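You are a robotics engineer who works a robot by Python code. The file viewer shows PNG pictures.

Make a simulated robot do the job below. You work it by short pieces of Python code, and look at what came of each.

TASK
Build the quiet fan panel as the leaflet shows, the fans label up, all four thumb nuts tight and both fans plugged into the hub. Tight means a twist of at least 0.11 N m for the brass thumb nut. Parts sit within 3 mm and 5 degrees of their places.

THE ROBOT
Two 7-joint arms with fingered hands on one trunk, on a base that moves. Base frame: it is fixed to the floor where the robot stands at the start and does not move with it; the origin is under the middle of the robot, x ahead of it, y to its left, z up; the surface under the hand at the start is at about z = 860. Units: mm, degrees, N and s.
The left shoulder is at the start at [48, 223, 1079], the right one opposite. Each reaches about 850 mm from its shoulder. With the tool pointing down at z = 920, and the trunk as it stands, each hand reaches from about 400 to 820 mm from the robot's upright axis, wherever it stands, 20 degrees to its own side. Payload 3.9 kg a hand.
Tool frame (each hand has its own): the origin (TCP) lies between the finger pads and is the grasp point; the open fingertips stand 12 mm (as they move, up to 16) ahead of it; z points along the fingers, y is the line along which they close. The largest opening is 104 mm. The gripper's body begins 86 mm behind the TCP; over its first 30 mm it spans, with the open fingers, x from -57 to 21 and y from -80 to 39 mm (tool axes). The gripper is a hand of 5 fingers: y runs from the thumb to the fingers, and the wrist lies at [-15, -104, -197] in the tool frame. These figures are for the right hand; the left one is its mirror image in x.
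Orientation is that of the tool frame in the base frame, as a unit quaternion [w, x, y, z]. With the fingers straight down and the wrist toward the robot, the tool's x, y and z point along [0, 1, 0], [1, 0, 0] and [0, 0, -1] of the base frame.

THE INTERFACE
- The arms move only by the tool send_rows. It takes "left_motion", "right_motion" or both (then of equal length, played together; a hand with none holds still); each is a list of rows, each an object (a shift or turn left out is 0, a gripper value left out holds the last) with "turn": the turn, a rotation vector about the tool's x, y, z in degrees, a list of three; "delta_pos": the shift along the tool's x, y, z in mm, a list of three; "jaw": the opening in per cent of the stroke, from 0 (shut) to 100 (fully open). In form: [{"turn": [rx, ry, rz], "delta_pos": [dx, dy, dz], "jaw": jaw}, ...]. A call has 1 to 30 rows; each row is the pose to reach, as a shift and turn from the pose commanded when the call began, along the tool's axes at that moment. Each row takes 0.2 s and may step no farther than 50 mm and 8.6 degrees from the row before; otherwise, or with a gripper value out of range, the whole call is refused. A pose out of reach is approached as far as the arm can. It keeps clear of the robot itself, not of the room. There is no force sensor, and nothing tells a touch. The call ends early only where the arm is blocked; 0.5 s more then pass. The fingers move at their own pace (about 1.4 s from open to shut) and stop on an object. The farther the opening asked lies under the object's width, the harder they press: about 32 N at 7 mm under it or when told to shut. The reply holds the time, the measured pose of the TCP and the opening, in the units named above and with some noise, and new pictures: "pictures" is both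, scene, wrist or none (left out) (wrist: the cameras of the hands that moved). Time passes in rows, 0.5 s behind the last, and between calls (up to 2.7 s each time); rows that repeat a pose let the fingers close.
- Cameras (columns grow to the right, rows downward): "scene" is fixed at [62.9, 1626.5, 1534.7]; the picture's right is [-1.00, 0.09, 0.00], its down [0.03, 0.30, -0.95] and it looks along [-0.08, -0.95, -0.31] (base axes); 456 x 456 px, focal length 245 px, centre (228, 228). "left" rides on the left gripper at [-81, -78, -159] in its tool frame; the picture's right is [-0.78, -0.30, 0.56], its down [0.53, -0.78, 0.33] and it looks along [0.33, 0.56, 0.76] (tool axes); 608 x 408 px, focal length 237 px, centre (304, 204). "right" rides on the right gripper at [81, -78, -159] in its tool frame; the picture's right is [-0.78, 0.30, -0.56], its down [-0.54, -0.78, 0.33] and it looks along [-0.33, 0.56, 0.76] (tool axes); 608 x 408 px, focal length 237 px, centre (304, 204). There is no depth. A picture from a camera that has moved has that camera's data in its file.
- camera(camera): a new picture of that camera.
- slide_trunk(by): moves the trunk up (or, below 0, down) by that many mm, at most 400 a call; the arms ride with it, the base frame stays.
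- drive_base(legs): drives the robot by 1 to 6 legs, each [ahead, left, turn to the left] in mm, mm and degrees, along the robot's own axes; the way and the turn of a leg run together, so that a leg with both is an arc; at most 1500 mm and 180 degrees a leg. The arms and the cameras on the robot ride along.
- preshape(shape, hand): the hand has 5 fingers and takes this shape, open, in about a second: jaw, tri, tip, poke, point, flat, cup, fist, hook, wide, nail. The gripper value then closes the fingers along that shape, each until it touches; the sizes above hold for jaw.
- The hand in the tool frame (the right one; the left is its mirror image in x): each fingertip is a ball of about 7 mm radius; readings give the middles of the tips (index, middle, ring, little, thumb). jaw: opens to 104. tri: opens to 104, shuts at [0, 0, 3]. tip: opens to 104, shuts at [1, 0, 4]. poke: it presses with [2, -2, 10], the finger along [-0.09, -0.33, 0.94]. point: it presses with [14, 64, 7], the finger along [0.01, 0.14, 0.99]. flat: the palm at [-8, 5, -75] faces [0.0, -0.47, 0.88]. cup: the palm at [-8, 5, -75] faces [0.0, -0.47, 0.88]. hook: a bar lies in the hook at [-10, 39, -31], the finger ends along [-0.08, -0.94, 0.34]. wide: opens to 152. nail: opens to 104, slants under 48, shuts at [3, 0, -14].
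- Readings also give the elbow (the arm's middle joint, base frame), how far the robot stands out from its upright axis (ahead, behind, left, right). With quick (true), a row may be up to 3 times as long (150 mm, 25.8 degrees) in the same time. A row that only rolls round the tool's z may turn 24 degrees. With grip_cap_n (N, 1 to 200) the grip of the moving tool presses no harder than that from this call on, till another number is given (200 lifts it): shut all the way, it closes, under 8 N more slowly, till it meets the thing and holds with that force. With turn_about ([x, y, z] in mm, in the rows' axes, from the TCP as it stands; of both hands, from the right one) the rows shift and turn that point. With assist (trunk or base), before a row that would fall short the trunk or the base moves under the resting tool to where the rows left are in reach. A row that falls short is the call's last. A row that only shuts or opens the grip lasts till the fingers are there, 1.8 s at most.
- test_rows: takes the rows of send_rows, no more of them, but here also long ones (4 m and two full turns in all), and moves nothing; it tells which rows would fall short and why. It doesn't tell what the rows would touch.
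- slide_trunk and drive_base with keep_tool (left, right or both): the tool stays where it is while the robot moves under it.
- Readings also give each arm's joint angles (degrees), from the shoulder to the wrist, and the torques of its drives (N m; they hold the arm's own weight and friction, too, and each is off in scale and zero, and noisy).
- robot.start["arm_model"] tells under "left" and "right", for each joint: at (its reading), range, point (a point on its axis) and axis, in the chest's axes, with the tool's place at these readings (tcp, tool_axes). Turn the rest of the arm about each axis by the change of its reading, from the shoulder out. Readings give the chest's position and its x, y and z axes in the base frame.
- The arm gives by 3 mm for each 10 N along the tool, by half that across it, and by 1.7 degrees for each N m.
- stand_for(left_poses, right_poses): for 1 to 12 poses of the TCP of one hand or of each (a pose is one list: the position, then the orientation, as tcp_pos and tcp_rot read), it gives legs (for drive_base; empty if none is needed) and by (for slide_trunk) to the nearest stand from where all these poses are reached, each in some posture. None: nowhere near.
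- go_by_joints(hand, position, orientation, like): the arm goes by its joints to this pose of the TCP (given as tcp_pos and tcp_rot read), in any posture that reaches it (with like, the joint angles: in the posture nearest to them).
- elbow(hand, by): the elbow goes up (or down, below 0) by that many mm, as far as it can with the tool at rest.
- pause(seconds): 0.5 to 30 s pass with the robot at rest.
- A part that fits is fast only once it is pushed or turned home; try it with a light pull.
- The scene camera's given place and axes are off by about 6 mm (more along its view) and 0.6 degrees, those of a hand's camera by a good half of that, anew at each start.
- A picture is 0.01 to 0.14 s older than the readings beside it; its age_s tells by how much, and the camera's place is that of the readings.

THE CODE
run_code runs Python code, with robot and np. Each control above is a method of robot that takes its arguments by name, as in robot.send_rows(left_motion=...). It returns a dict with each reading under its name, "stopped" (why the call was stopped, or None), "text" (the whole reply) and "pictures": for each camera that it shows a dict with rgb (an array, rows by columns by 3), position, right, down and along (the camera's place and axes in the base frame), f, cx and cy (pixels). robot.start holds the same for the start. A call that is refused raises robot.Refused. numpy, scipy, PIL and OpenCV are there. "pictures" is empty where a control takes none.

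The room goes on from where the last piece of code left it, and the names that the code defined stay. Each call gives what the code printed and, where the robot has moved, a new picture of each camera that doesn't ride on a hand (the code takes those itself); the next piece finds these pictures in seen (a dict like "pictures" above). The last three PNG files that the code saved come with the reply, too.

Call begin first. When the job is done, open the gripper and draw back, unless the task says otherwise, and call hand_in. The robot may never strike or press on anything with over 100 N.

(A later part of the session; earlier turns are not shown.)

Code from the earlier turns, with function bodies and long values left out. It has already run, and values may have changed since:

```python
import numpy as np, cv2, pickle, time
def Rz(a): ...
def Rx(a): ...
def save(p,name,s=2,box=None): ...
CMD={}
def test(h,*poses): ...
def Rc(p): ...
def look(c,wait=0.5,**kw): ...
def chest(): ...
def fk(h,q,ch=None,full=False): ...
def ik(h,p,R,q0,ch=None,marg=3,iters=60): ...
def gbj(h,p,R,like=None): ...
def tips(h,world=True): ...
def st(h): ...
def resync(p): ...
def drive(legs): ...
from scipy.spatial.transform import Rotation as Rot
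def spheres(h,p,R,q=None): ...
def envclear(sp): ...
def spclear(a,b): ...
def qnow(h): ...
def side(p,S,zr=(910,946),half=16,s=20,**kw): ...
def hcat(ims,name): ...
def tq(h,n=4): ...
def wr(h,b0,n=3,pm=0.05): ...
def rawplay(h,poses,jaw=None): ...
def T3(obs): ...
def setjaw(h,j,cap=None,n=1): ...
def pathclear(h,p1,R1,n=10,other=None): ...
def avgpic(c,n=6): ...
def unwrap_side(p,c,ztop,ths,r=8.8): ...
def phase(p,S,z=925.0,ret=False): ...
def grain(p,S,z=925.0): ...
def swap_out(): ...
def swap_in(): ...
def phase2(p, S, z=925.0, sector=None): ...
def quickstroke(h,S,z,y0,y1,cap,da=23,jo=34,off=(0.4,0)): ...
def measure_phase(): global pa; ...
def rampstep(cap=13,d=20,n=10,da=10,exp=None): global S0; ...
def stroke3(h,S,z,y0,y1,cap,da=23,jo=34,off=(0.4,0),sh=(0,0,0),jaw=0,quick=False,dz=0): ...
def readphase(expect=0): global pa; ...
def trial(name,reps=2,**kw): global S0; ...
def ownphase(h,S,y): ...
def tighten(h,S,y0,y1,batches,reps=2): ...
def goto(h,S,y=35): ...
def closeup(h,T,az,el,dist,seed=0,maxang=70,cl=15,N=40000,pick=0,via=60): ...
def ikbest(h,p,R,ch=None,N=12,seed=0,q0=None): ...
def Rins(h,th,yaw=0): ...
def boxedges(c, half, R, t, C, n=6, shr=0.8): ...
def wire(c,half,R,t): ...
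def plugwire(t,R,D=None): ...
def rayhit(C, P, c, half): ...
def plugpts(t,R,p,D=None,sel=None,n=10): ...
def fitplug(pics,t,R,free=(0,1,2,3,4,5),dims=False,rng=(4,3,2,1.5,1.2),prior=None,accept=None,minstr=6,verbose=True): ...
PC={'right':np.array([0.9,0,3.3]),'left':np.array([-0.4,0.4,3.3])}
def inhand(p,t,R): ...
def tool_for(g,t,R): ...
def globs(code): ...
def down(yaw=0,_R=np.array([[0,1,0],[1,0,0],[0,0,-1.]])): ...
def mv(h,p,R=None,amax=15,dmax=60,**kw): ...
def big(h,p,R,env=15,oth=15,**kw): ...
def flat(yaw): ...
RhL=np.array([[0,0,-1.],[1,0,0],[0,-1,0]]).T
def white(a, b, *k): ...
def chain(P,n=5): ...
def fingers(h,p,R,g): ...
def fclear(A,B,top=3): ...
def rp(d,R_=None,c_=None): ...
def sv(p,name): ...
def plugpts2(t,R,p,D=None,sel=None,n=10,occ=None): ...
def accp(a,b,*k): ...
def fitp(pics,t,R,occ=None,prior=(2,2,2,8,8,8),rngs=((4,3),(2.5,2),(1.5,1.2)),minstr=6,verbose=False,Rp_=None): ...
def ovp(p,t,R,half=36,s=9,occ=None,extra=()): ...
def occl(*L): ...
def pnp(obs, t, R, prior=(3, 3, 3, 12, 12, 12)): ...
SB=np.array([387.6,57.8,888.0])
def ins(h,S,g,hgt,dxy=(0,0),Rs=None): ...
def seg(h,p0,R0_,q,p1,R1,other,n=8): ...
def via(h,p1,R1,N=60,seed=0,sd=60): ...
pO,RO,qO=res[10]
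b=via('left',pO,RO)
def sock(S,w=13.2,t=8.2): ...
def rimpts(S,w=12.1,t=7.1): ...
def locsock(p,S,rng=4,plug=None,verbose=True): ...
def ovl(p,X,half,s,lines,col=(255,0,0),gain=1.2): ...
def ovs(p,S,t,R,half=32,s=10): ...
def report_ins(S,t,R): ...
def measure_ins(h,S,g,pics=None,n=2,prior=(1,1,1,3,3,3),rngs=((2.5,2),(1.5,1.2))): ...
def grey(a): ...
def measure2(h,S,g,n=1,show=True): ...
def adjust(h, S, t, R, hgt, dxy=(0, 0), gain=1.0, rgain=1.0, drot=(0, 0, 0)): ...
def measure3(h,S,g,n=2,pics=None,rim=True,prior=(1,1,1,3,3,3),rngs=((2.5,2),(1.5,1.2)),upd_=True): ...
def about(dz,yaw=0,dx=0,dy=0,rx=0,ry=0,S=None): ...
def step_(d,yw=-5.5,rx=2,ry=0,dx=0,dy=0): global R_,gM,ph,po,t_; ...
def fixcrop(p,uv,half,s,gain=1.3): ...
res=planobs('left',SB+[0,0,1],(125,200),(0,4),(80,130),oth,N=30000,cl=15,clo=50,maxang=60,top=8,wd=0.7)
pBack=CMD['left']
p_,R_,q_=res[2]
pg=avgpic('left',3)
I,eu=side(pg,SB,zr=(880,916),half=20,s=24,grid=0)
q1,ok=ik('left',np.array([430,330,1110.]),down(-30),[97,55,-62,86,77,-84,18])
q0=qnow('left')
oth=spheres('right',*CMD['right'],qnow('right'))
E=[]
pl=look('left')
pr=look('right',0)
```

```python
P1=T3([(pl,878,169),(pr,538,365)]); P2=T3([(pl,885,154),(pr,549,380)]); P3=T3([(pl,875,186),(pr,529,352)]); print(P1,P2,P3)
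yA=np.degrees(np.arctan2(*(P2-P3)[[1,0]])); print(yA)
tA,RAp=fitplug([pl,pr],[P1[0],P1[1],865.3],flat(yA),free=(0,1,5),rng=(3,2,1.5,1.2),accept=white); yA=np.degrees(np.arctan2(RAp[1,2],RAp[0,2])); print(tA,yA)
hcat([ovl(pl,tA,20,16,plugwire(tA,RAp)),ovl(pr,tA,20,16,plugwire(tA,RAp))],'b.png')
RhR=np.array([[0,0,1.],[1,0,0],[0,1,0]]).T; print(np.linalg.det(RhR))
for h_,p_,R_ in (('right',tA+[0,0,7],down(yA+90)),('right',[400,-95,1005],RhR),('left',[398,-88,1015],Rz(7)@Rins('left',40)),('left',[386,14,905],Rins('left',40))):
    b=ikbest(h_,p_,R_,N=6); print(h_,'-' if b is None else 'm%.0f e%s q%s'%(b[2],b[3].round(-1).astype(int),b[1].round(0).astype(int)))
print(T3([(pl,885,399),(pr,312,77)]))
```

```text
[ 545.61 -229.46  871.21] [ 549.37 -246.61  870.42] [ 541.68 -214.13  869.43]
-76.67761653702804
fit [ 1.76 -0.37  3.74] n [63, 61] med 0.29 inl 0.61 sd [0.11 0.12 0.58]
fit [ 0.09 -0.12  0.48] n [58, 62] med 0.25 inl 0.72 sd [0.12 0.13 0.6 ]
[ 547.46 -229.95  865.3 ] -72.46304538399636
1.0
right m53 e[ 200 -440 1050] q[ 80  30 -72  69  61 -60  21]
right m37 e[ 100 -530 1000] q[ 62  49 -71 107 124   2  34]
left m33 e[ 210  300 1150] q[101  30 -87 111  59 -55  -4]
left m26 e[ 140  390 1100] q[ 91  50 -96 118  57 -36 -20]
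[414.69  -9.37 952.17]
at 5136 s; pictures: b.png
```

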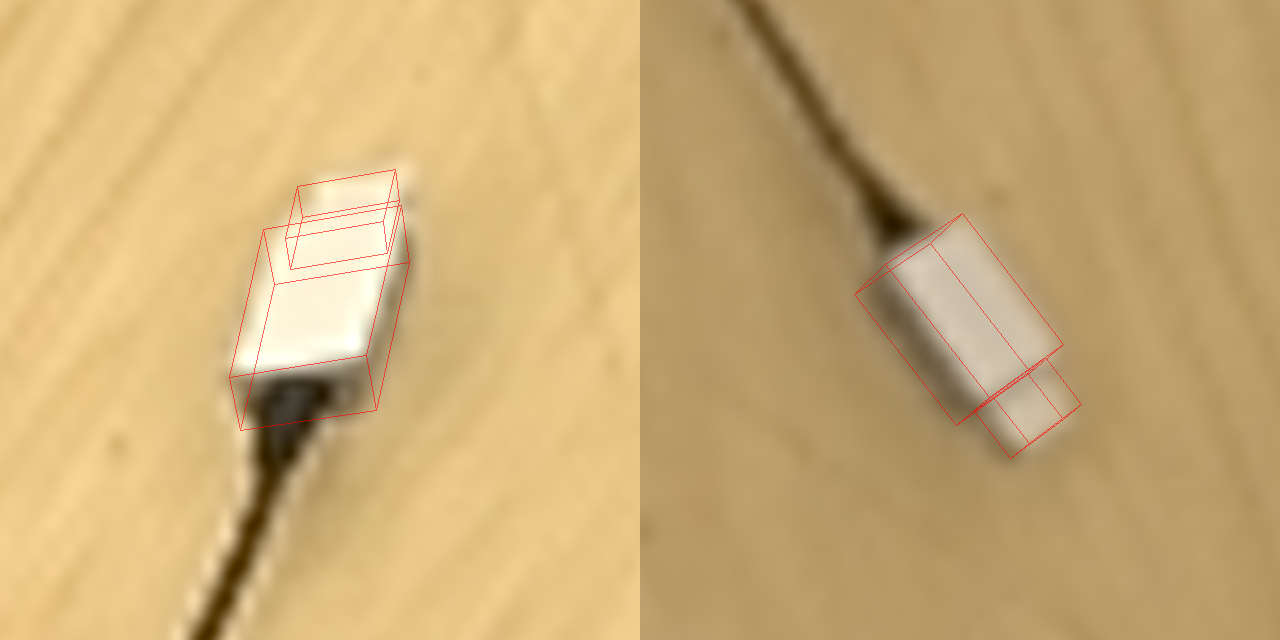

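```python
resync(pl); resync(pr)
setjaw('right',27,cap=8)
RpR=down(yA+90); cg=tA+flat(yA)[:,2]*4.8
ppR=np.r_[cg[:2],867.6]-RpR@PC['right']
big('right',ppR+[0,0,110],RpR)
mv('right',ppR+[0,0,55],step=20); 
p1=avgpic('right',2); resync(p1)
mv('right',ppR+[0,0,18],step=15)
pr=avgpic('right',2); pl=look('left',0)
t_,R_=fitplug([p1,pr,pl],tA,flat(yA),free=(0,1,5),rng=(3,2,1.5,1.2),accept=white)
t_,R_=fitplug([p1,pr,pl],t_,R_,prior=[1,1,1,3,3,3],rng=(2,2,1.5,1.2),accept=white); print(t_,R_.round(2),p1['nloc'],pr['nloc'])
hcat([ovl(p1,t_,27,12,plugwire(t_,R_)),ovl(pr,t_,27,12,plugwire(t_,R_))],'b.png')
```

```text
path env 88 other 221 ok True
right t 5138.7 pos [ 548.64 -235.24  980.8 ] err [-0.92  0.03 -0.3 ] [-0.31  0.15 -0.29] gap 28.7 q [96, 31, -80, 68, 74, -65, 22] elb [204, -446, 1132]
right t 5140.6 pos [ 549.42 -235.91  926.8 ] err [-0.14 -0.65  0.7 ] [-0.05 -0.1   0.03] gap 28.7 q [91, 31, -83, 69, 72, -59, 23] elb [198, -449, 1106]
right t 5142.6 pos [ 549.28 -234.37  887.  ] err [-0.28  0.9  -2.1 ] [ 0.09  0.02 -0.03] gap 28.7 q [88, 31, -83, 69, 69, -56, 24] elb [198, -444, 1083]
pic 1751 loc 98 / 105 med 0.09 corr [ 0.31 -0.1   0.19  0.05 -0.01  0.01]
fit [-0.14 -0.74 -3.17] n [72, 69, 66] med 0.39 inl 0.58 sd [0.05 0.06 0.36]
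fit [-0.02 -0.18 -1.56] n [67, 55, 63] med 0.13 inl 0.82 sd [0.05 0.05 0.26]
fit [ 0.64 -0.38 -1.18  1.08 -1.52  0.71] n [72, 65, 64] med 0.2 inl 0.68 sd [0.19 0.11 0.41 1.12 1.43 0.42]
fit [-0.38  0.13  0.83  1.23  0.38  0.06] n [67, 57, 64] med 0.13 inl 0.84 sd [0.19 0.12 0.4  1.   1.53 0.43]
[ 547.56 -231.12  864.94] [[ 0.97 -0.02  0.23]
 [ 0.23 -0.04 -0.97]
 [ 0.03  1.   -0.03]] 29 14
at 5144 s; pictures: scene, b.png
```

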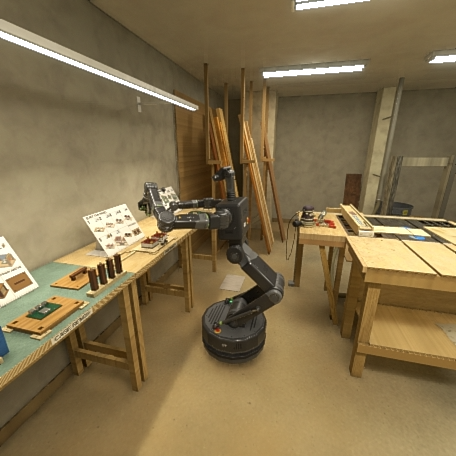

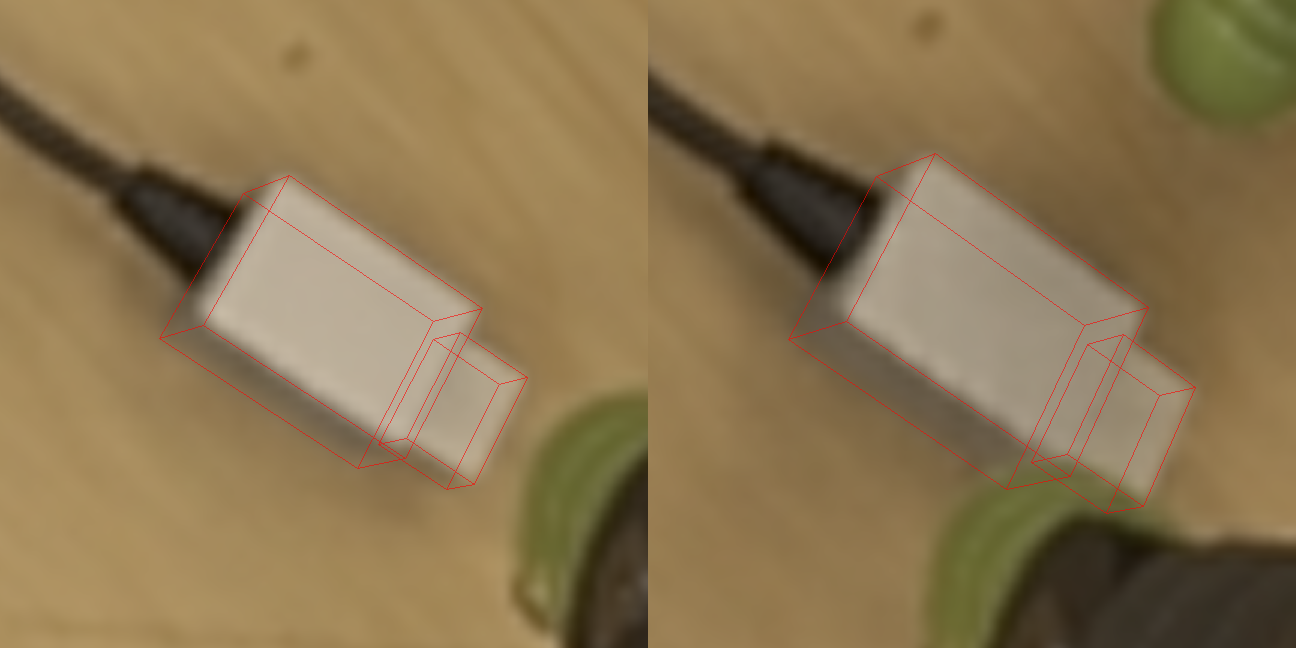

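```python
tA=np.array([t_[0],t_[1],865.0]); yA=np.degrees(np.arctan2(R_[1,2],R_[0,2])); print(yA)
RpR=down(yA+90); cg=tA+flat(yA)[:,2]*4.8
ppR=np.r_[cg[:2],867.6]-RpR@PC['right']
resync(pr)
mv('right',ppR+[0,0,5],RpR,step=6)
b0=tq('right',2).mean(0)
p=look('right',0); print(p['pt']-CMD['right'][0]); resync(p)
for dz in (1.5,0.3,-0.9):
    mv('right',ppR+[0,0,dz],RpR,step=2,quiet=True)
    F=wr('right',b0,2); print(dz,F[:3])
    if F[2]<-1.1: break
p=look('right',0); print(p['pt']-ppR, tips('right',False)[[0,4]])
hcat([ovl(p,tA,36,9,plugwire(tA,flat(yA)))],'b.png')
```

```text
-76.417678158699
right t 5144.6 pos [ 549.06 -236.68  877.4 ] err [-0.22 -0.11  1.3 ] [-0.05  0.16 -0.07] gap 28.7 q [87, 31, -84, 70, 66, -56, 30] elb [198, -446, 1081]
pic 1752 loc 11 / 18 med 0.29 corr [ 0.04  0.27 -0.1  -0.   -0.02  0.  ]
[-0.3  -0.04  1.16]
1.5 [-0.48 -0.62  0.39]
0.3 [ 0.06  0.3  -2.18]
pic 1753 loc 12 / 20 med 0.34 corr [-0.01  0.02 -0.5  -0.01 -0.03 -0.03]
[0.95 0.03 1.26] [[ -0.4  21.2   4. ]
 [  0.4 -22.1   2.8]]
at 5149 s; pictures: scene, b.png
```

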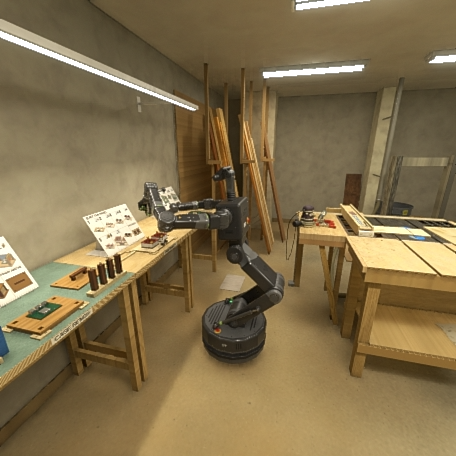

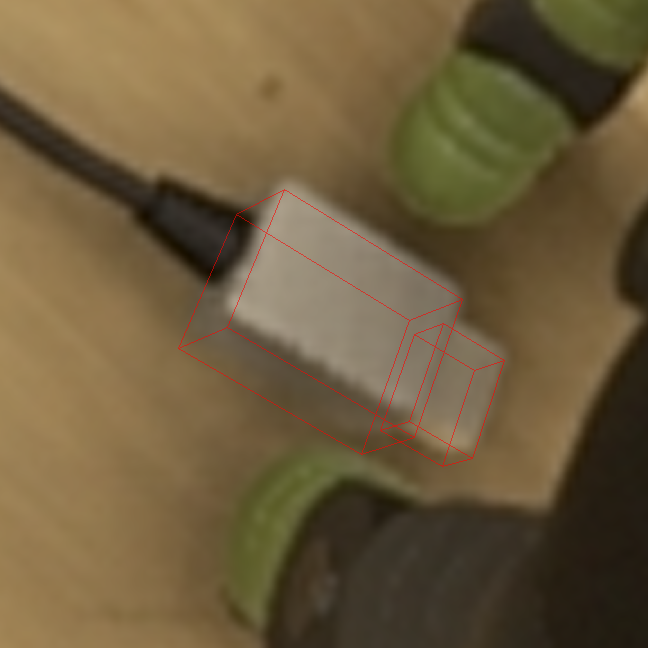

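```python
setjaw('right',0,cap=6,n=1); st('right'); print(tips('right',False)[[0,4]])
p1=look('right')
mv('right',CMD['right'][0]+[0,0,14],step=4)
p=look('right'); print(tips('right',False)[[0,4]])
g0=(RpR.T@(tA+[0,0,0.8]-p1['pt']),RpR.T@flat(yA))
t_,R_=p['pt']+p['Rt']@g0[0],p['Rt']@g0[1]
hcat([ovl(p1,tA,36,9,plugwire(tA+[0,0,0.8],flat(yA))),ovl(p,t_,36,9,plugwire(t_,R_))],'b.png')
```

```text
right t 5149.6 pos [ 550.67 -235.25  873.1 ] err [1.39 1.32 1.7 ] [ 0.15 -0.21 -0.07] gap 10.9 q [86, 31, -84, 69, 65, -55, 30] elb [198, -444, 1081]
[[  1.8  13.9   4.9]
 [ -0.3 -16.3   4.3]]
pic 1754 loc 13 / 20 med 0.3 corr [ 0.63  0.84 -0.11  0.01  0.01 -0.04]
right t 5151.3 pos [ 550.04 -236.44  885.4 ] err [ 0.75  0.14 -0.  ] [ 0.09 -0.31 -0.07] gap 7.7 q [87, 31, -84, 70, 66, -56, 30] elb [198, -445, 1084]
pic 1755 loc 11 / 19 med 0.38 corr [ 0.23  0.53  0.24  0.04 -0.01 -0.04]
[[  1.   10.4   3.2]
 [  0.2 -12.9   2.3]]
at 5152 s; pictures: scene, b.png
```

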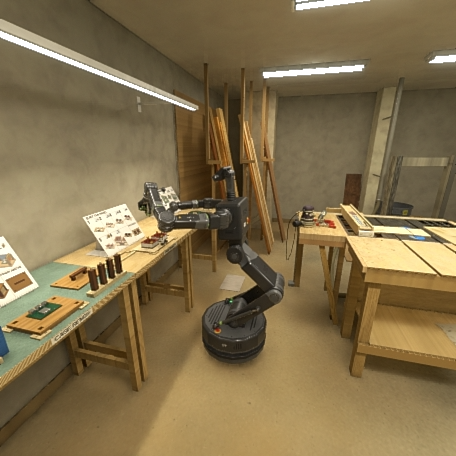

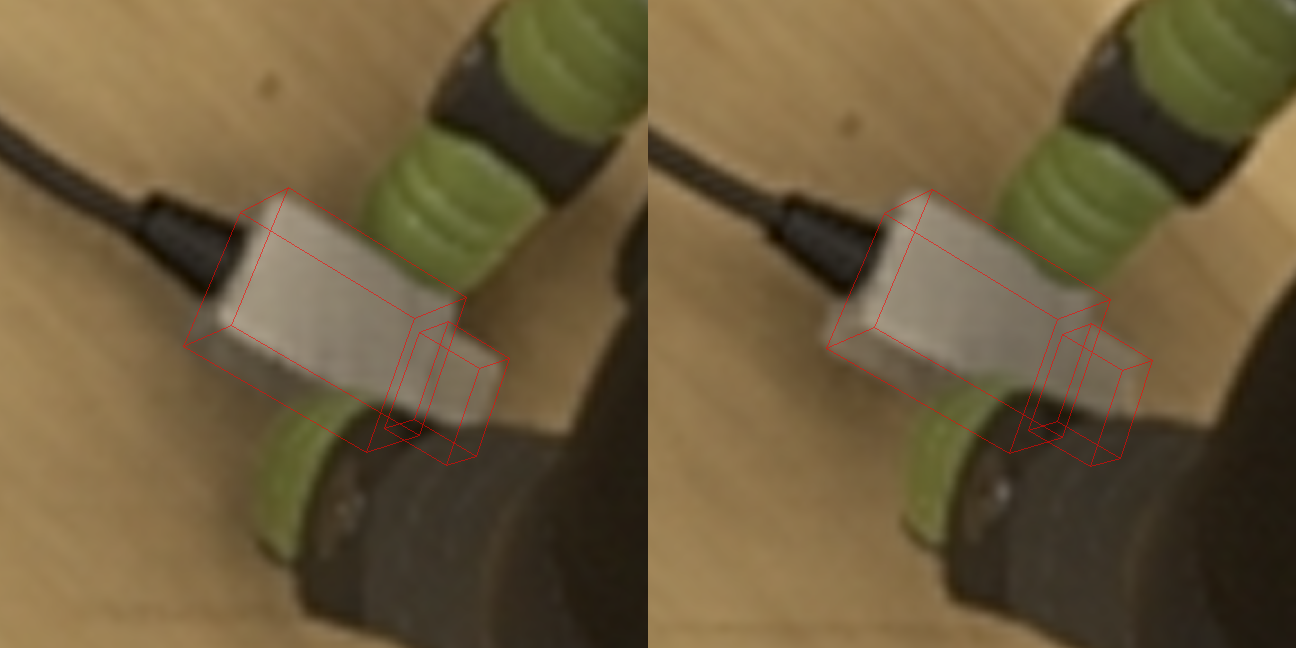

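```python
resync(p)
RL=Rins('left',40)
big('left',[380,50,1100],RL)
setjaw('left',20,cap=7)
mv('right',CMD['right'][0]+[-8,10,40],step=12)
big('right',[470,-195,975],down(5),step=15,astep=5)
pH=np.array([400,-114,1005.])
print(test('right',([410,-150,1005],Rx(45)@down(0)),(pH,RhR)))
big('right',[410,-150,1005],Rx(45)@down(0),step=15,astep=5)
big('right',pH,RhR,step=15,astep=5)
pl=look('left'); pr=look('right',0); save(pl,'a.png'); save(pr,'b.png')
```

```text
path env 156 other 167 ok True
left t 5154.9 pos [ 380.41   50.66 1099.7 ] err [ 0.41  0.66 -0.3 ] [0.27 0.16 0.01] gap 24.3 q [90, 49, -56, 114, 85, -69, -38] elb [144, 391, 1113]
right t 5157.0 pos [ 543.16 -225.42  925.5 ] err [ 1.22  1.16 -0.15] [ 0.06 -0.04 -0.1 ] gap 7.7 q [91, 31, -84, 73, 67, -60, 32] elb [198, -445, 1107]
path env 33 other 74 ok True
right t 5158.8 pos [ 472.54 -192.81  975.5 ] err [2.54 2.19 0.5 ] [-0.1   0.06 -0.37] gap 7.7 q [96, 34, -83, 92, 61, -76, 55] elb [192, -460, 1134]
every row is in reach
right fingertips at the last pose, as now bent (base frame): [[350.0, -243.0, 1006.0], [316.0, -298.0, 995.0], [311.0, -303.0, 978.0], [308.0, -307.0, 967.0], [327.0, -236.0, 1005.0]]
path env 82 other 74 ok True
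right t 5161.4 pos [ 411.55 -148.61 1004.  ] err [ 1.55  1.39 -1.  ] [ 0.22 -0.06 -0.41] gap 8.1 q [81, 51, -70, 110, 69, -48, 78] elb [125, -539, 1072]
path env 66 other 140 ok True
right t 5163.9 pos [ 400.31 -113.64 1004.4 ] err [ 0.31  0.36 -0.6 ] [ 0.23  0.04 -0.28] gap 8.0 q [68, 52, -80, 107, 82, 6, 80] elb [101, -541, 1026]
pic 1756 loc 83 / 85 med 0.09 corr [ 0.14  0.16 -0.61  0.06 -0.06  0.01]
pic 1757 loc 32 / 36 med 0.09 corr [ 0.12 -0.08 -0.25  0.01 -0.03 -0.04]
at 5164 s; pictures: scene, a.png, b.png
```

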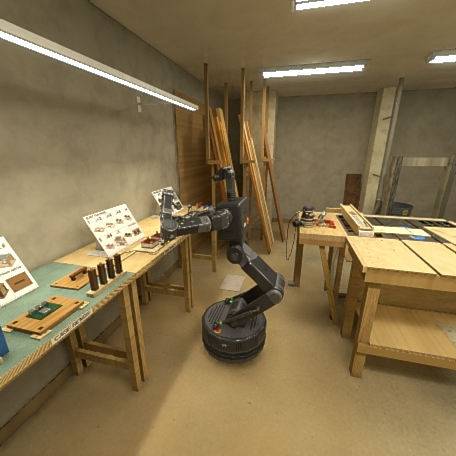

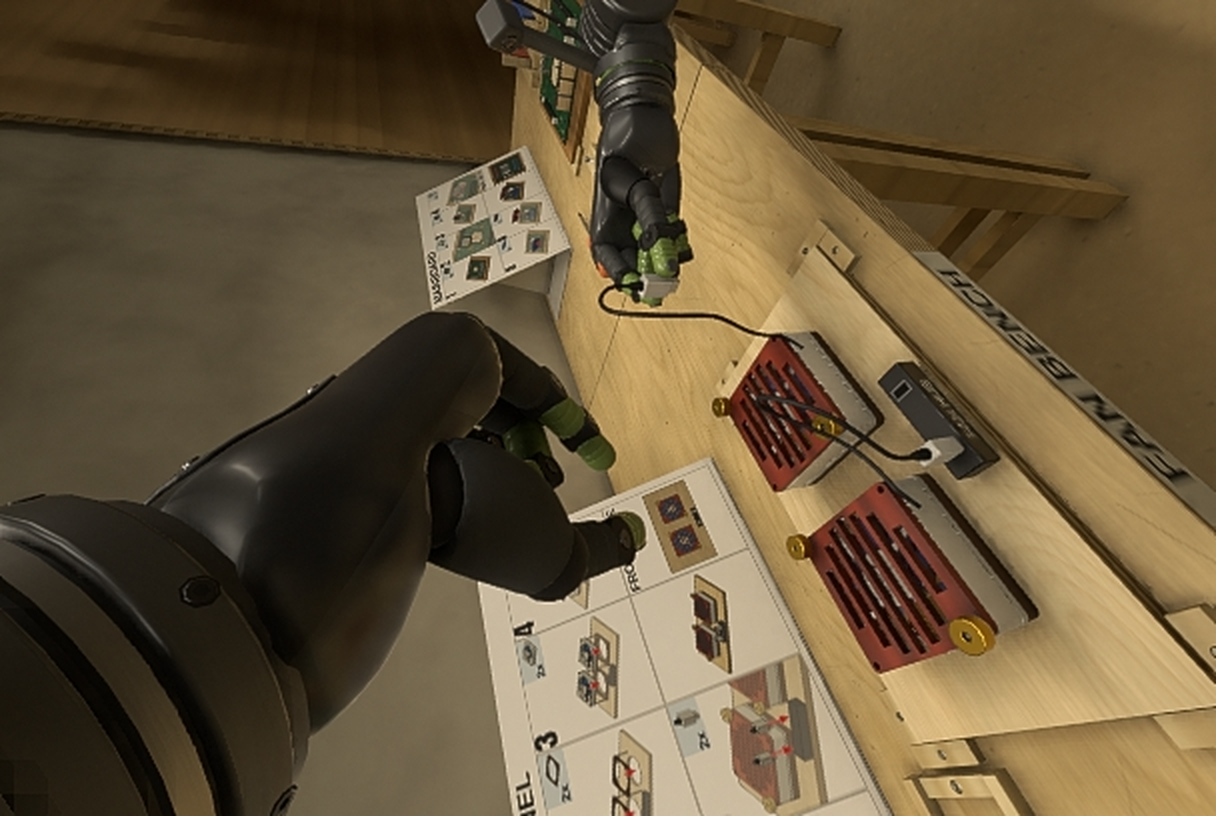

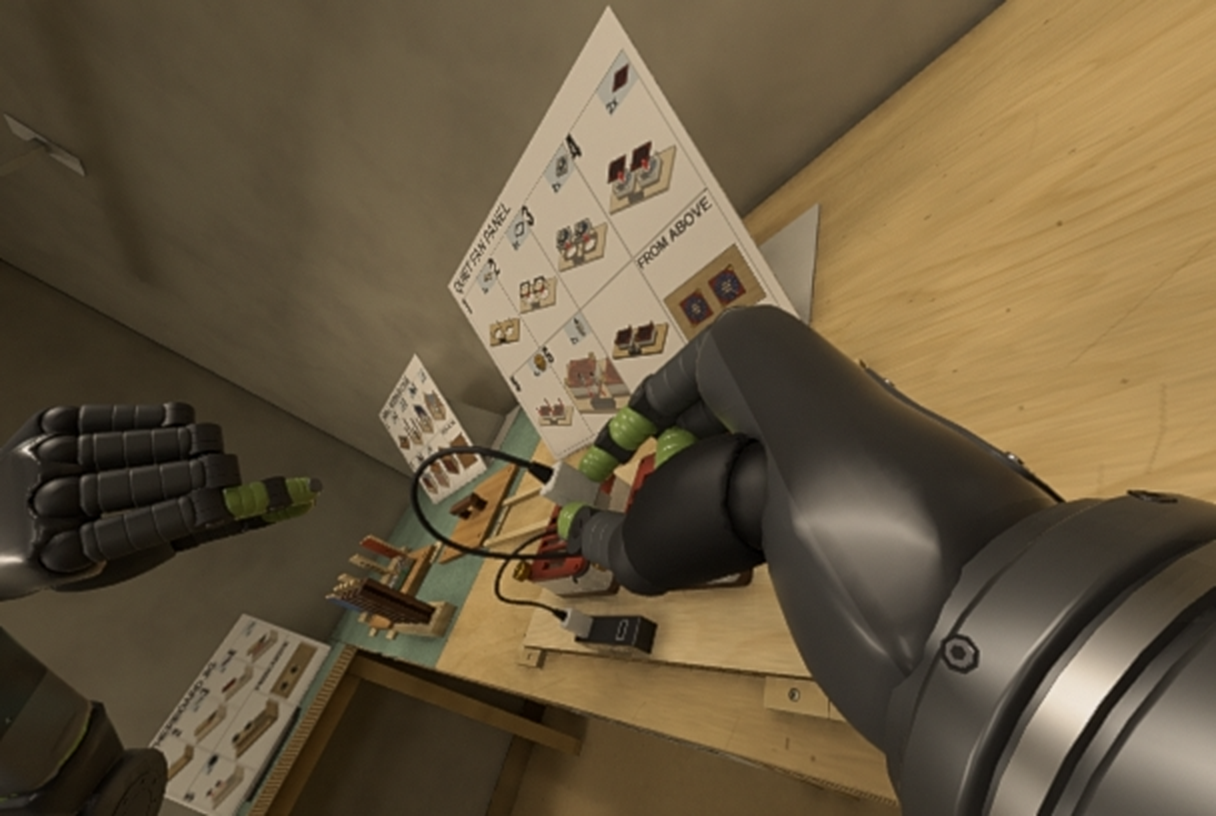

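```python
def rays(p,uv):
    uv=np.array(uv,float)/2; d=(uv[:,:1]-304)/237.4*p['right']+(uv[:,1:]-204)/237.4*p['down']+p['along']; return d/np.linalg.norm(d,axis=1,keepdims=True)
def dens(P,n=12):
    P=np.array(P,float); return np.concatenate([[a+(b-a)*t for t in np.linspace(0,1,n,endpoint=False)] for a,b in zip(P[:-1],P[1:])])
def curve3(pa,A,pb,B):
    A=dens(A,3); B=dens(B,12); da=rays(pa,A); db=rays(pb,B); w=pb['position']-pa['position']
    n=np.cross(da[:,None],db[None]); nn=np.linalg.norm(n,axis=2); D=np.abs(n@w)/nn
    # monotonic matching
    C=np.zeros_like(D); C[0]=D[0]+0.3*np.arange(len(B)); I=np.zeros(D.shape,int)
    for i in range(1,len(A)):
        for j in range(len(B)):
            lo=max(0,j-8); k=lo+np.argmin(C[i-1,lo:j+1]); C[i,j]=D[i,j]+C[i-1,k]; I[i,j]=k
    j=int(C[-1].argmin()); out=[]
    for i in range(len(A)-1,-1,-1):
        s=np.cross(w,db[j])@n[i,j]/nn[i,j]**2; out.append(np.r_[pa['position']+s*da[i],D[i,j]]); j=I[i,j]
    return np.array(out[::-1])
CA=curve3(pr,[(532,467),(500,456),(465,450),(435,456),(417,478),(415,505),(430,535),(460,549),(500,555),(550,554),(580,553)],pl,[(628,288),(610,288),(601,297),(605,310),(625,314),(680,315),(720,318),(750,332),(780,336),(802,346)])
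print(CA[::2].round(0))
t0_,R0_=pr['pt']+pr['Rt']@g0[0],pr['Rt']@g0[1]; print(t0_,R0_.round(2))
hcat([ovl(pl,t0_,27,12,plugwire(t0_,R0_)),ovl(pr,t0_,36,9,plugwire(t0_,R0_))],'b.png')
```

```text
[[ 399. -105. 1028.    2.]
 [ 399. -102. 1037.    0.]
 [ 397. -100. 1045.    0.]
 [ 396.  -93. 1053.    0.]
 [ 395.  -82. 1057.    0.]
 [ 392.  -73. 1060.    0.]
 [ 387.  -66. 1060.    0.]
 [ 382.  -58. 1056.    0.]
 [ 377.  -52. 1049.    0.]
 [ 373.  -47. 1041.    1.]
 [ 373.  -46. 1030.    0.]
 [ 375.  -47. 1020.    0.]
 [ 378.  -49. 1008.    0.]
 [ 384.  -55.  995.    0.]
 [ 390.  -57.  983.    0.]]
[ 399.53 -106.29 1009.01] [[ 1. -0.  0.]
 [-0. -1.  0.]
 [ 0. -0. -1.]]
at 5164 s; pictures: b.png
```

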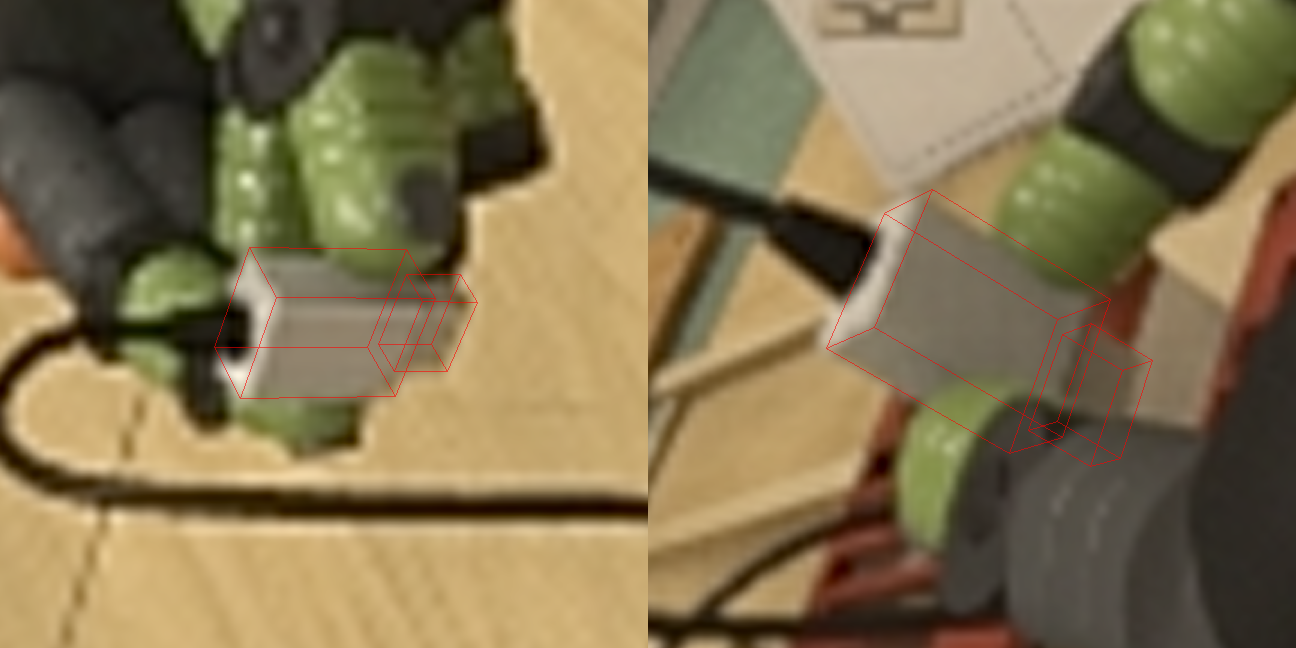

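```python
resync(pl); resync(pr)
R0A=R0_.copy(); tP=t0_+[0.5,0,0.5]
c=tP+[0,0,4.3]; RL=Rz(5)@Rins('left',40)
def lp(d): return c-RL@(PC['left']+[0,0,d])
FR=fingers('right',pr['pt'],pr['Rt'],10); CS=np.c_[CA[:,:3],np.full(len(CA),1.5)]
for d in (100,42,20,10,0): F_=fingers('left',lp(d),RL,20); print(d,fclear(F_,FR,1),fclear(F_,{'cable':CS},2))
print(test('left',(lp(100)+[0,80,0],RL),(lp(100),RL),(lp(0),RL)))
big('left',lp(100)+[0,80,0],RL); big('left',lp(100),RL,oth=5)
mv('left',lp(42),RL,step=15)
pl=avgpic('left',2); pr=avgpic('right',2); print(pl['nloc'],pr['nloc'])
oc=occl(fingers('left',pl['pt'],pl['Rt'],20),fingers('right',pr['pt'],pr['Rt'],10))
t_,R_=fitp([pl,pr],tP,R0A,oc,prior=(1,1,1,3,3,3),rngs=((2.5,2),(1.5,1.2))); print(t_,np.degrees(Rot.from_matrix(R_@R0A.T).as_rotvec()))
hcat([ovp(pl,t_,R_,24,14),ovp(pr,t_,R_,24,14)],'c.png')
```

```text
100 [(75.2, 'index', 'thumb')] [(57.5, 'thumb', 'cable'), (68.1, 'index', 'cable')]
42 [(23.7, 'index', 'thumb')] [(15.2, 'thumb', 'cable'), (24.5, 'index', 'cable')]
20 [(7.4, 'index', 'thumb')] [(9.2, 'thumb', 'cable'), (12.9, 'index', 'cable')]
10 [(2.9, 'index', 'thumb')] [(8.4, 'thumb', 'cable'), (11.6, 'index', 'cable')]
0 [(1.3, 'index', 'thumb')] [(9.0, 'thumb', 'cable'), (10.0, 'mid', 'cable')]
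every row is in reach
left fingertips at the last pose, as now bent (base frame): [[336.0, -253.0, 1013.0], [317.0, -225.0, 1058.0], [324.0, -224.0, 1075.0], [329.0, -224.0, 1086.0], [345.0, -218.0, 1014.0]]
path env 157 other 99 ok True
left t 5166.3 pos [ 335.5   -29.43 1092.1 ] err [ 1.34  2.23 -1.1 ] [-0.5   0.13 -0.21] gap 17.9 q [93, 38, -60, 123, 70, -74, -13] elb [185, 341, 1121]
path env 160 other 70 ok True
left t 5167.4 pos [ 334.69 -111.13 1092.4 ] err [ 0.54  0.52 -0.8 ] [-0.18 -0.28 -0.13] gap 17.9 q [96, 23, -65, 117, 63, -77, -6] elb [225, 261, 1137]
left t 5168.8 pos [ 371.81 -106.67 1048.4 ] err [ 0.51  1.74 -0.37] [ 0.   -0.13 -0.06] gap 17.9 q [91, 25, -69, 113, 59, -70, -10] elb [219, 274, 1110]
56 30
fit [-0.06 -0.13  0.06  0.17 -0.2   1.08] n [78, 50] med 0.19 inl 0.82 sd [0.06 0.07 0.08 0.3  0.34 0.66]
[ 399.7  -106.41 1009.77] [-2.32 -1.09  5.19]
at 5171 s; pictures: scene, c.png
```

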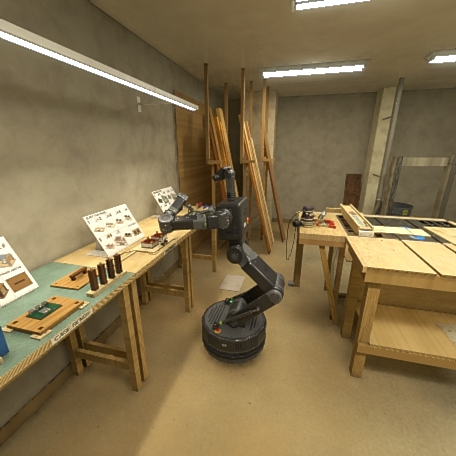

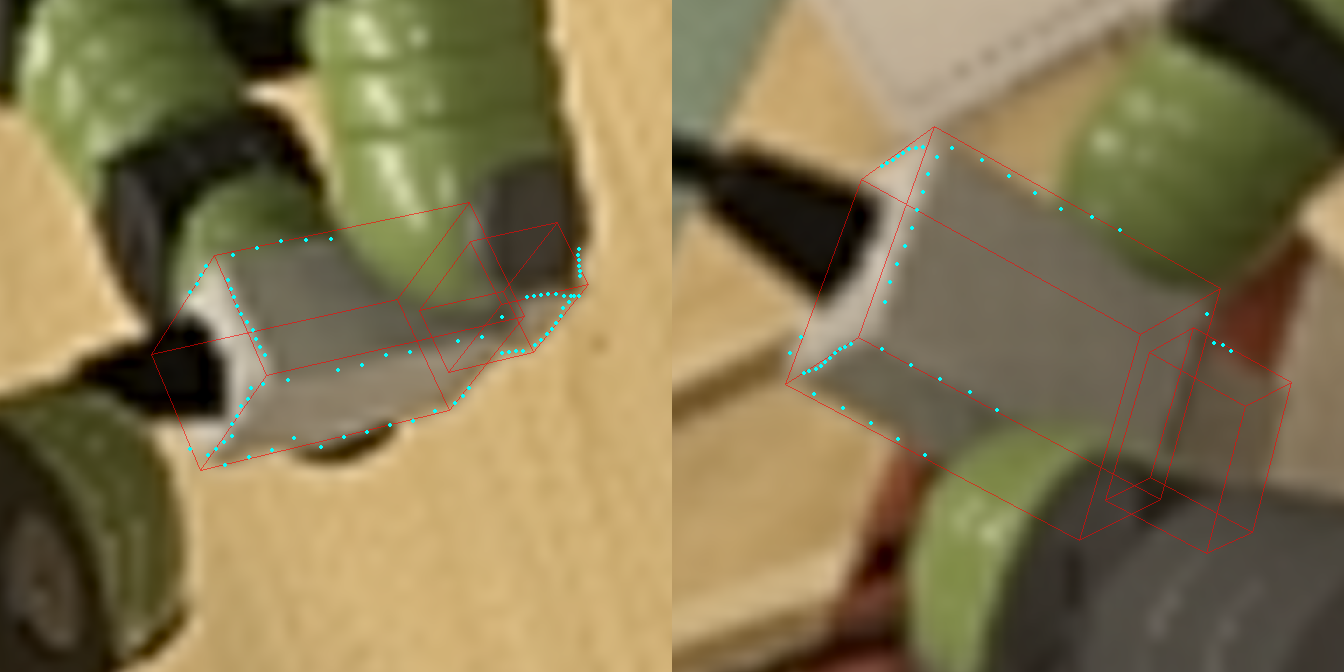

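```python
tP,RP=t_,R_; gP=inhand(pr,tP,RP); resync(pl)
PC['left']=np.array([-0.6,-0.4,3.5])
RL=Rz(8)@Rx(-2)@Rins('left',40); c=tP-RP[:,2]*4.5
print([(g,d,fclear(fingers('left',lp(d),RL,g),FR,2)) for g,d in ((7,0),(19,0))])
mv('left',lp(14),RL,step=8)
pl=look('left'); print(pl['pt']-CMD['left'][0]); resync(pl)
I0=ovl(pl,tP,40,8,plugwire(tP,RP))
mv('left',lp(5),RL,step=3)
pl=look('left'); print(pl['pt']-CMD['left'][0]); resync(pl)
mv('left',lp(0),RL,step=2)
pl=look('left'); print(pl['pt']-CMD['left'][0]); pr=look('right',0); print(tips('left',False)[[0,4]],tips('right',False)[[0,4]])
tn,Rn=pr['pt']+pr['Rt']@gP[0],pr['Rt']@gP[1]; print(tn)
hcat([I0,ovl(pl,tP,40,8,plugwire(tn,Rn))],'b.png'); save(pl,'a.png')
```

```text
[(7, 0, [(1.9, 'index', 'thumb'), (2.2, 'index', 'index')]), (19, 0, [(3.0, 'index', 'thumb'), (4.2, 'index', 'index')])]
left t 5172.0 pos [ 389.35 -108.69 1028.4 ] err [ 0.45 -1.04  0.34] [ 0.12 -0.04  0.07] gap 17.9 q [88, 25, -70, 112, 53, -68, -7] elb [221, 270, 1093]
pic 1762 loc 55 / 58 med 0.09 corr [ 0.47  0.2  -0.28  0.02  0.02  0.05]
[ 0.5  -0.35  0.28]
left t 5173.4 pos [ 394.56 -106.9  1023.2 ] err [-0.11  0.18  2.03] [-0.14 -0.21  0.22] gap 17.9 q [87, 25, -71, 111, 52, -67, -8] elb [219, 273, 1088]
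pic 1763 loc 56 / 60 med 0.09 corr [ 0.79 -0.2   0.37  0.03  0.01 -0.01]
[-0.11  0.05  0.77]
left t 5174.8 pos [ 398.2  -105.79 1016.1 ] err [ 0.33  0.98 -1.24] [-0.24 -0.13  0.06] gap 17.9 q [87, 25, -71, 111, 52, -66, -8] elb [219, 274, 1083]
pic 1764 loc 57 / 60 med 0.1 corr [-0.36  0.08 -0.13  0.03 -0.02  0.02]
[ 0.31  0.21 -0.92]
pic 1765 loc 33 / 36 med 0.09 corr [ 0.05 -0.2  -0.57  0.1  -0.02 -0.02]
[[  0.7  17.8   3.9]
 [ -0.5 -17.5   2.9]] [[  1.   11.    3.8]
 [  0.7 -14.4   3. ]]
[ 399.82 -106.13 1009.84]
at 5175 s; pictures: scene, b.png, a.png
```

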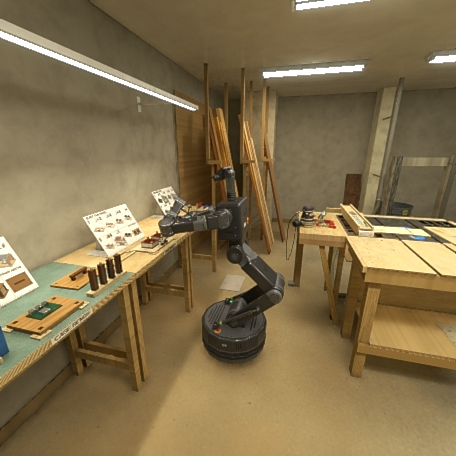

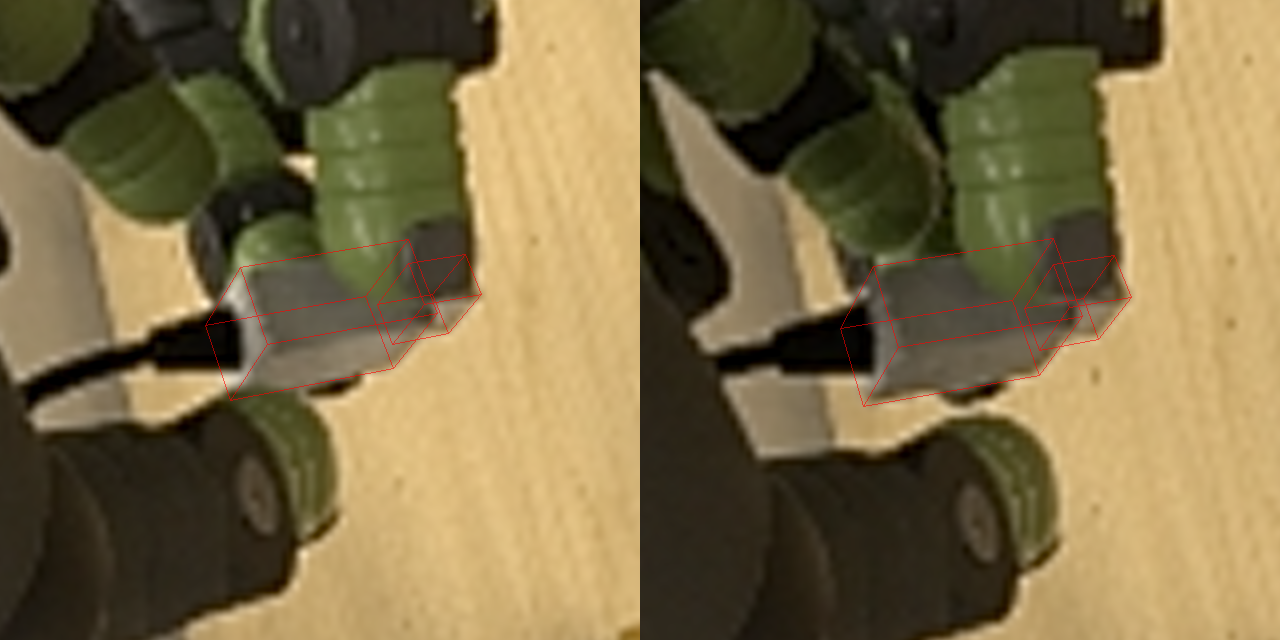

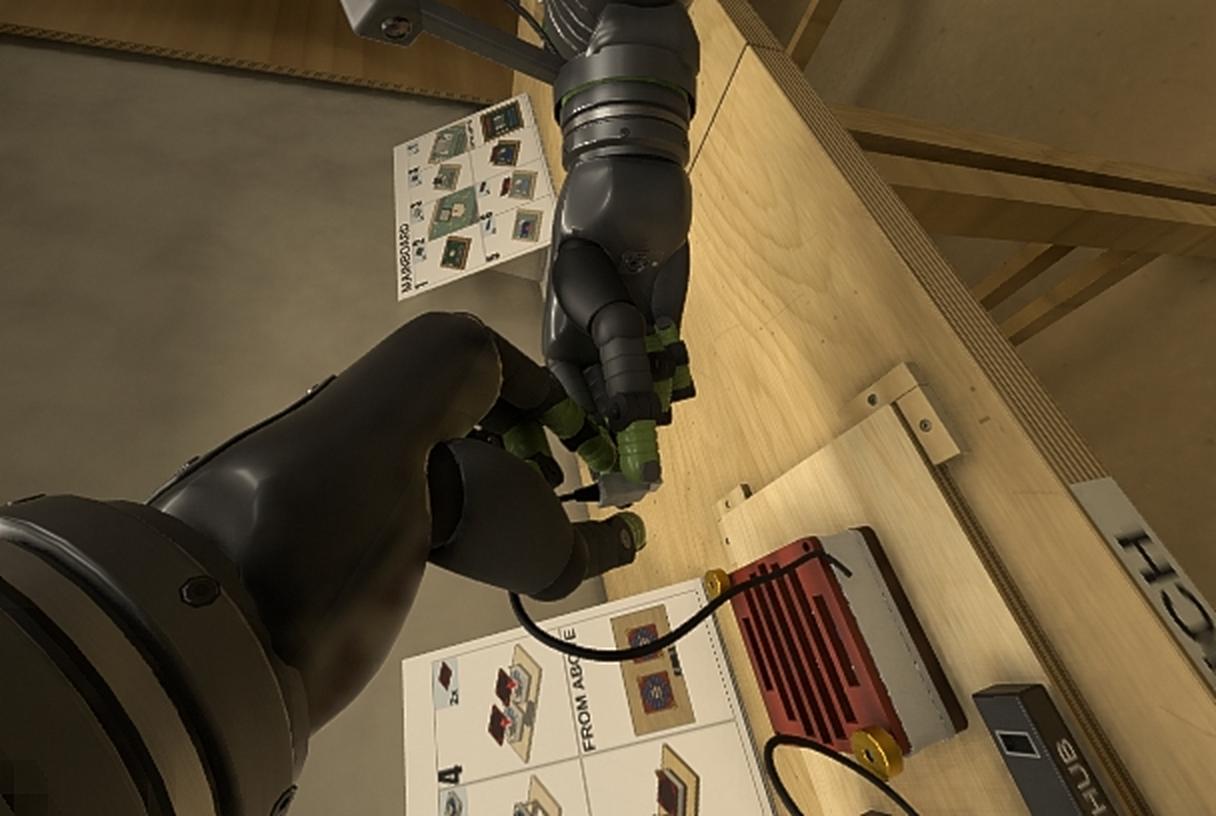

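```python
setjaw('left',0,cap=7,n=1); setjaw('left',0,n=3); setjaw('left',0,cap=11,n=2); st('left'); print(tips('left',False)[[0,4]],tips('right',False)[[0,4]])
pl=look('left'); hcat([ovl(pl,tP,40,8,plugwire(tn,Rn))],'b.png')
```

```text
left t 5178.0 pos [ 398.2  -105.79 1016.2 ] err [ 0.33  0.98 -1.14] [-0.24 -0.13  0.06] gap 3.0 q [87, 25, -71, 111, 52, -66, -8] elb [219, 274, 1083]
[[-1.5 10.5  4.6]
 [ 0.8 -9.5  3.4]] [[  1.   11.    3.8]
 [  0.7 -14.4   3. ]]
pic 1766 loc 55 / 59 med 0.09 corr [-0.38  0.04 -0.28  0.02 -0.04 -0.03]
at 5179 s; pictures: scene, b.png
```

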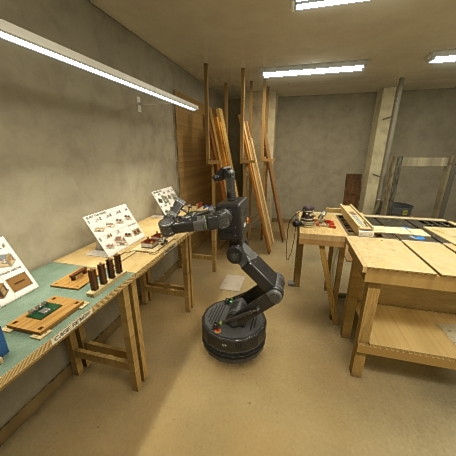

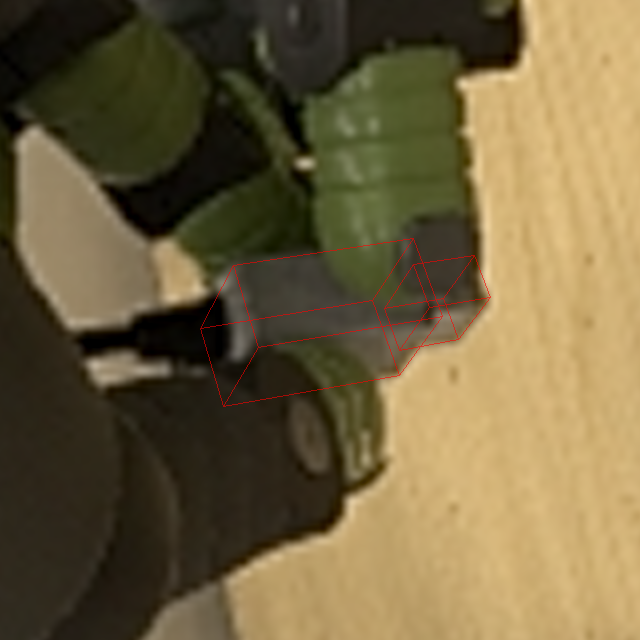

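```python
setjaw('right',21,n=2); resync(pr)
p0=CMD['right'][0].copy()
rawplay('right',[(p0+[0,-dy,dz],CMD['right'][1]) for dy,dz in ((2,-1),(5,-2),(9,-4),(14,-5),(20,-7),(28,-8),(38,-8),(50,-8))])
pl=avgpic('left',2); pr=avgpic('right',2); print(tips('left',False)[[0,4]]); st('left')
oc=occl(fingers('left',pl['pt'],pl['Rt'],6))
t_,R_=fitp([pl,pr],tn,Rn,oc,prior=(1,1,1,4,4,4),rngs=((2.5,2),(1.5,1.2))); print(t_,np.degrees(Rot.from_matrix(R_@R0A.T).as_rotvec()))
R_=R_@np.diag([-1,-1,1.])   # same plug, frame turned half a turn to match RS
gA=inhand(pl,t_,R_); print(gA)
hcat([ovp(pl,t_,R_,27,12),ovp(pr,t_,R_,27,12)],'b.png')
SA=np.array([387.35,13.9,888.0])
print(ins('left',SA,gA,10))
```

```text
[[ -1.5   9.    3.6]
 [ -2.5 -10.2   2.8]]
left t 5185.4 pos [ 398.14 -105.92 1016.1 ] err [ 0.27  0.85 -1.24] [-0.24 -0.13  0.06] gap 3.3 q [87, 25, -71, 111, 52, -66, -8] elb [219, 274, 1083]
fit [-0.08  0.1   0.03 -0.3  -0.32  1.12] n [69, 61] med 0.2 inl 0.85 sd [0.1  0.1  0.07 0.44 0.46 0.87]
[ 398.01 -106.34 1009.08] [-0.42  0.66  5.99]
(array([-4.76, -0.69,  5.65]), array([[-0.76,  0.05, -0.65],
       [-0.04, -1.  , -0.03],
       [-0.65,  0.  ,  0.76]]))
(array([387.29,  13.45, 922.71]), array([[ 0.76,  0.03,  0.65],
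       [ 0.05, -1.  , -0.  ],
       [ 0.65,  0.03, -0.76]]))
at 5185 s; pictures: scene, b.png
```

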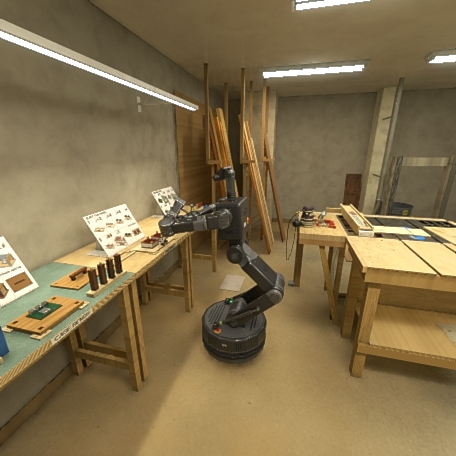

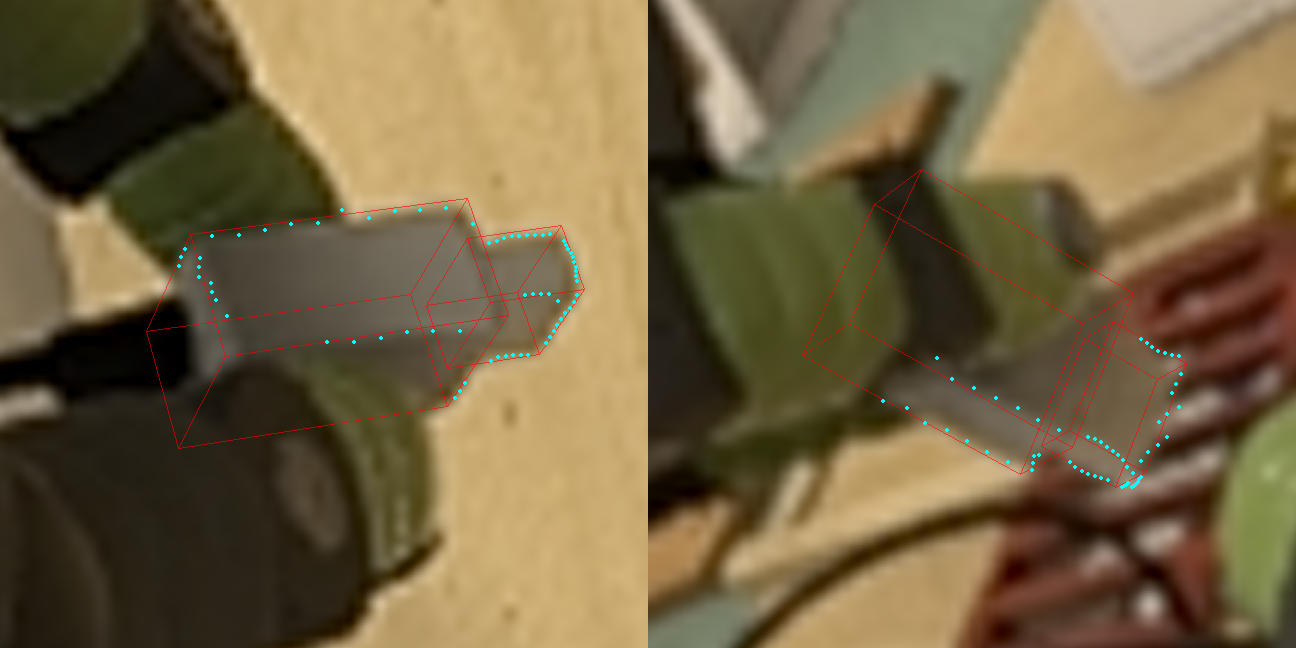

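```python
resync(pl); resync(pr)
big('right',[330,-225,975],CMD['right'][1],oth=-15)
pi_,Ri_=ins('left',SA,gA,75,dxy=(-38,-45))
big('left',pi_,Ri_,step=15,env=10)
pl=look('left'); pr=look('right',0); sv(pl,'a.png'); sv(pr,'b.png')
```

```text
path env 44 other 8 ok True
right t 5186.4 pos [ 330.04 -224.35  975.5 ] err [0.04 0.65 0.5 ] [-0.02  0.03 -0.01] gap 19.1 q [79, 73, -104, 115, 54, 25, 107] elb [16, -602, 1088]
path env 57 other 79 ok True
left t 5188.3 pos [347.55 -30.68 989.  ] err [-1.74  0.87  1.29] [ 0.02  0.03 -0.04] gap 3.3 q [81, 43, -69, 126, 57, -60, -16] elb [164, 363, 1067]
pic 1771 loc 48 / 49 med 0.08 corr [ 0.54 -0.56 -0.11  0.05  0.08  0.04]
pic 1772 not located 6
at 5189 s; pictures: scene, a.png, b.png
```

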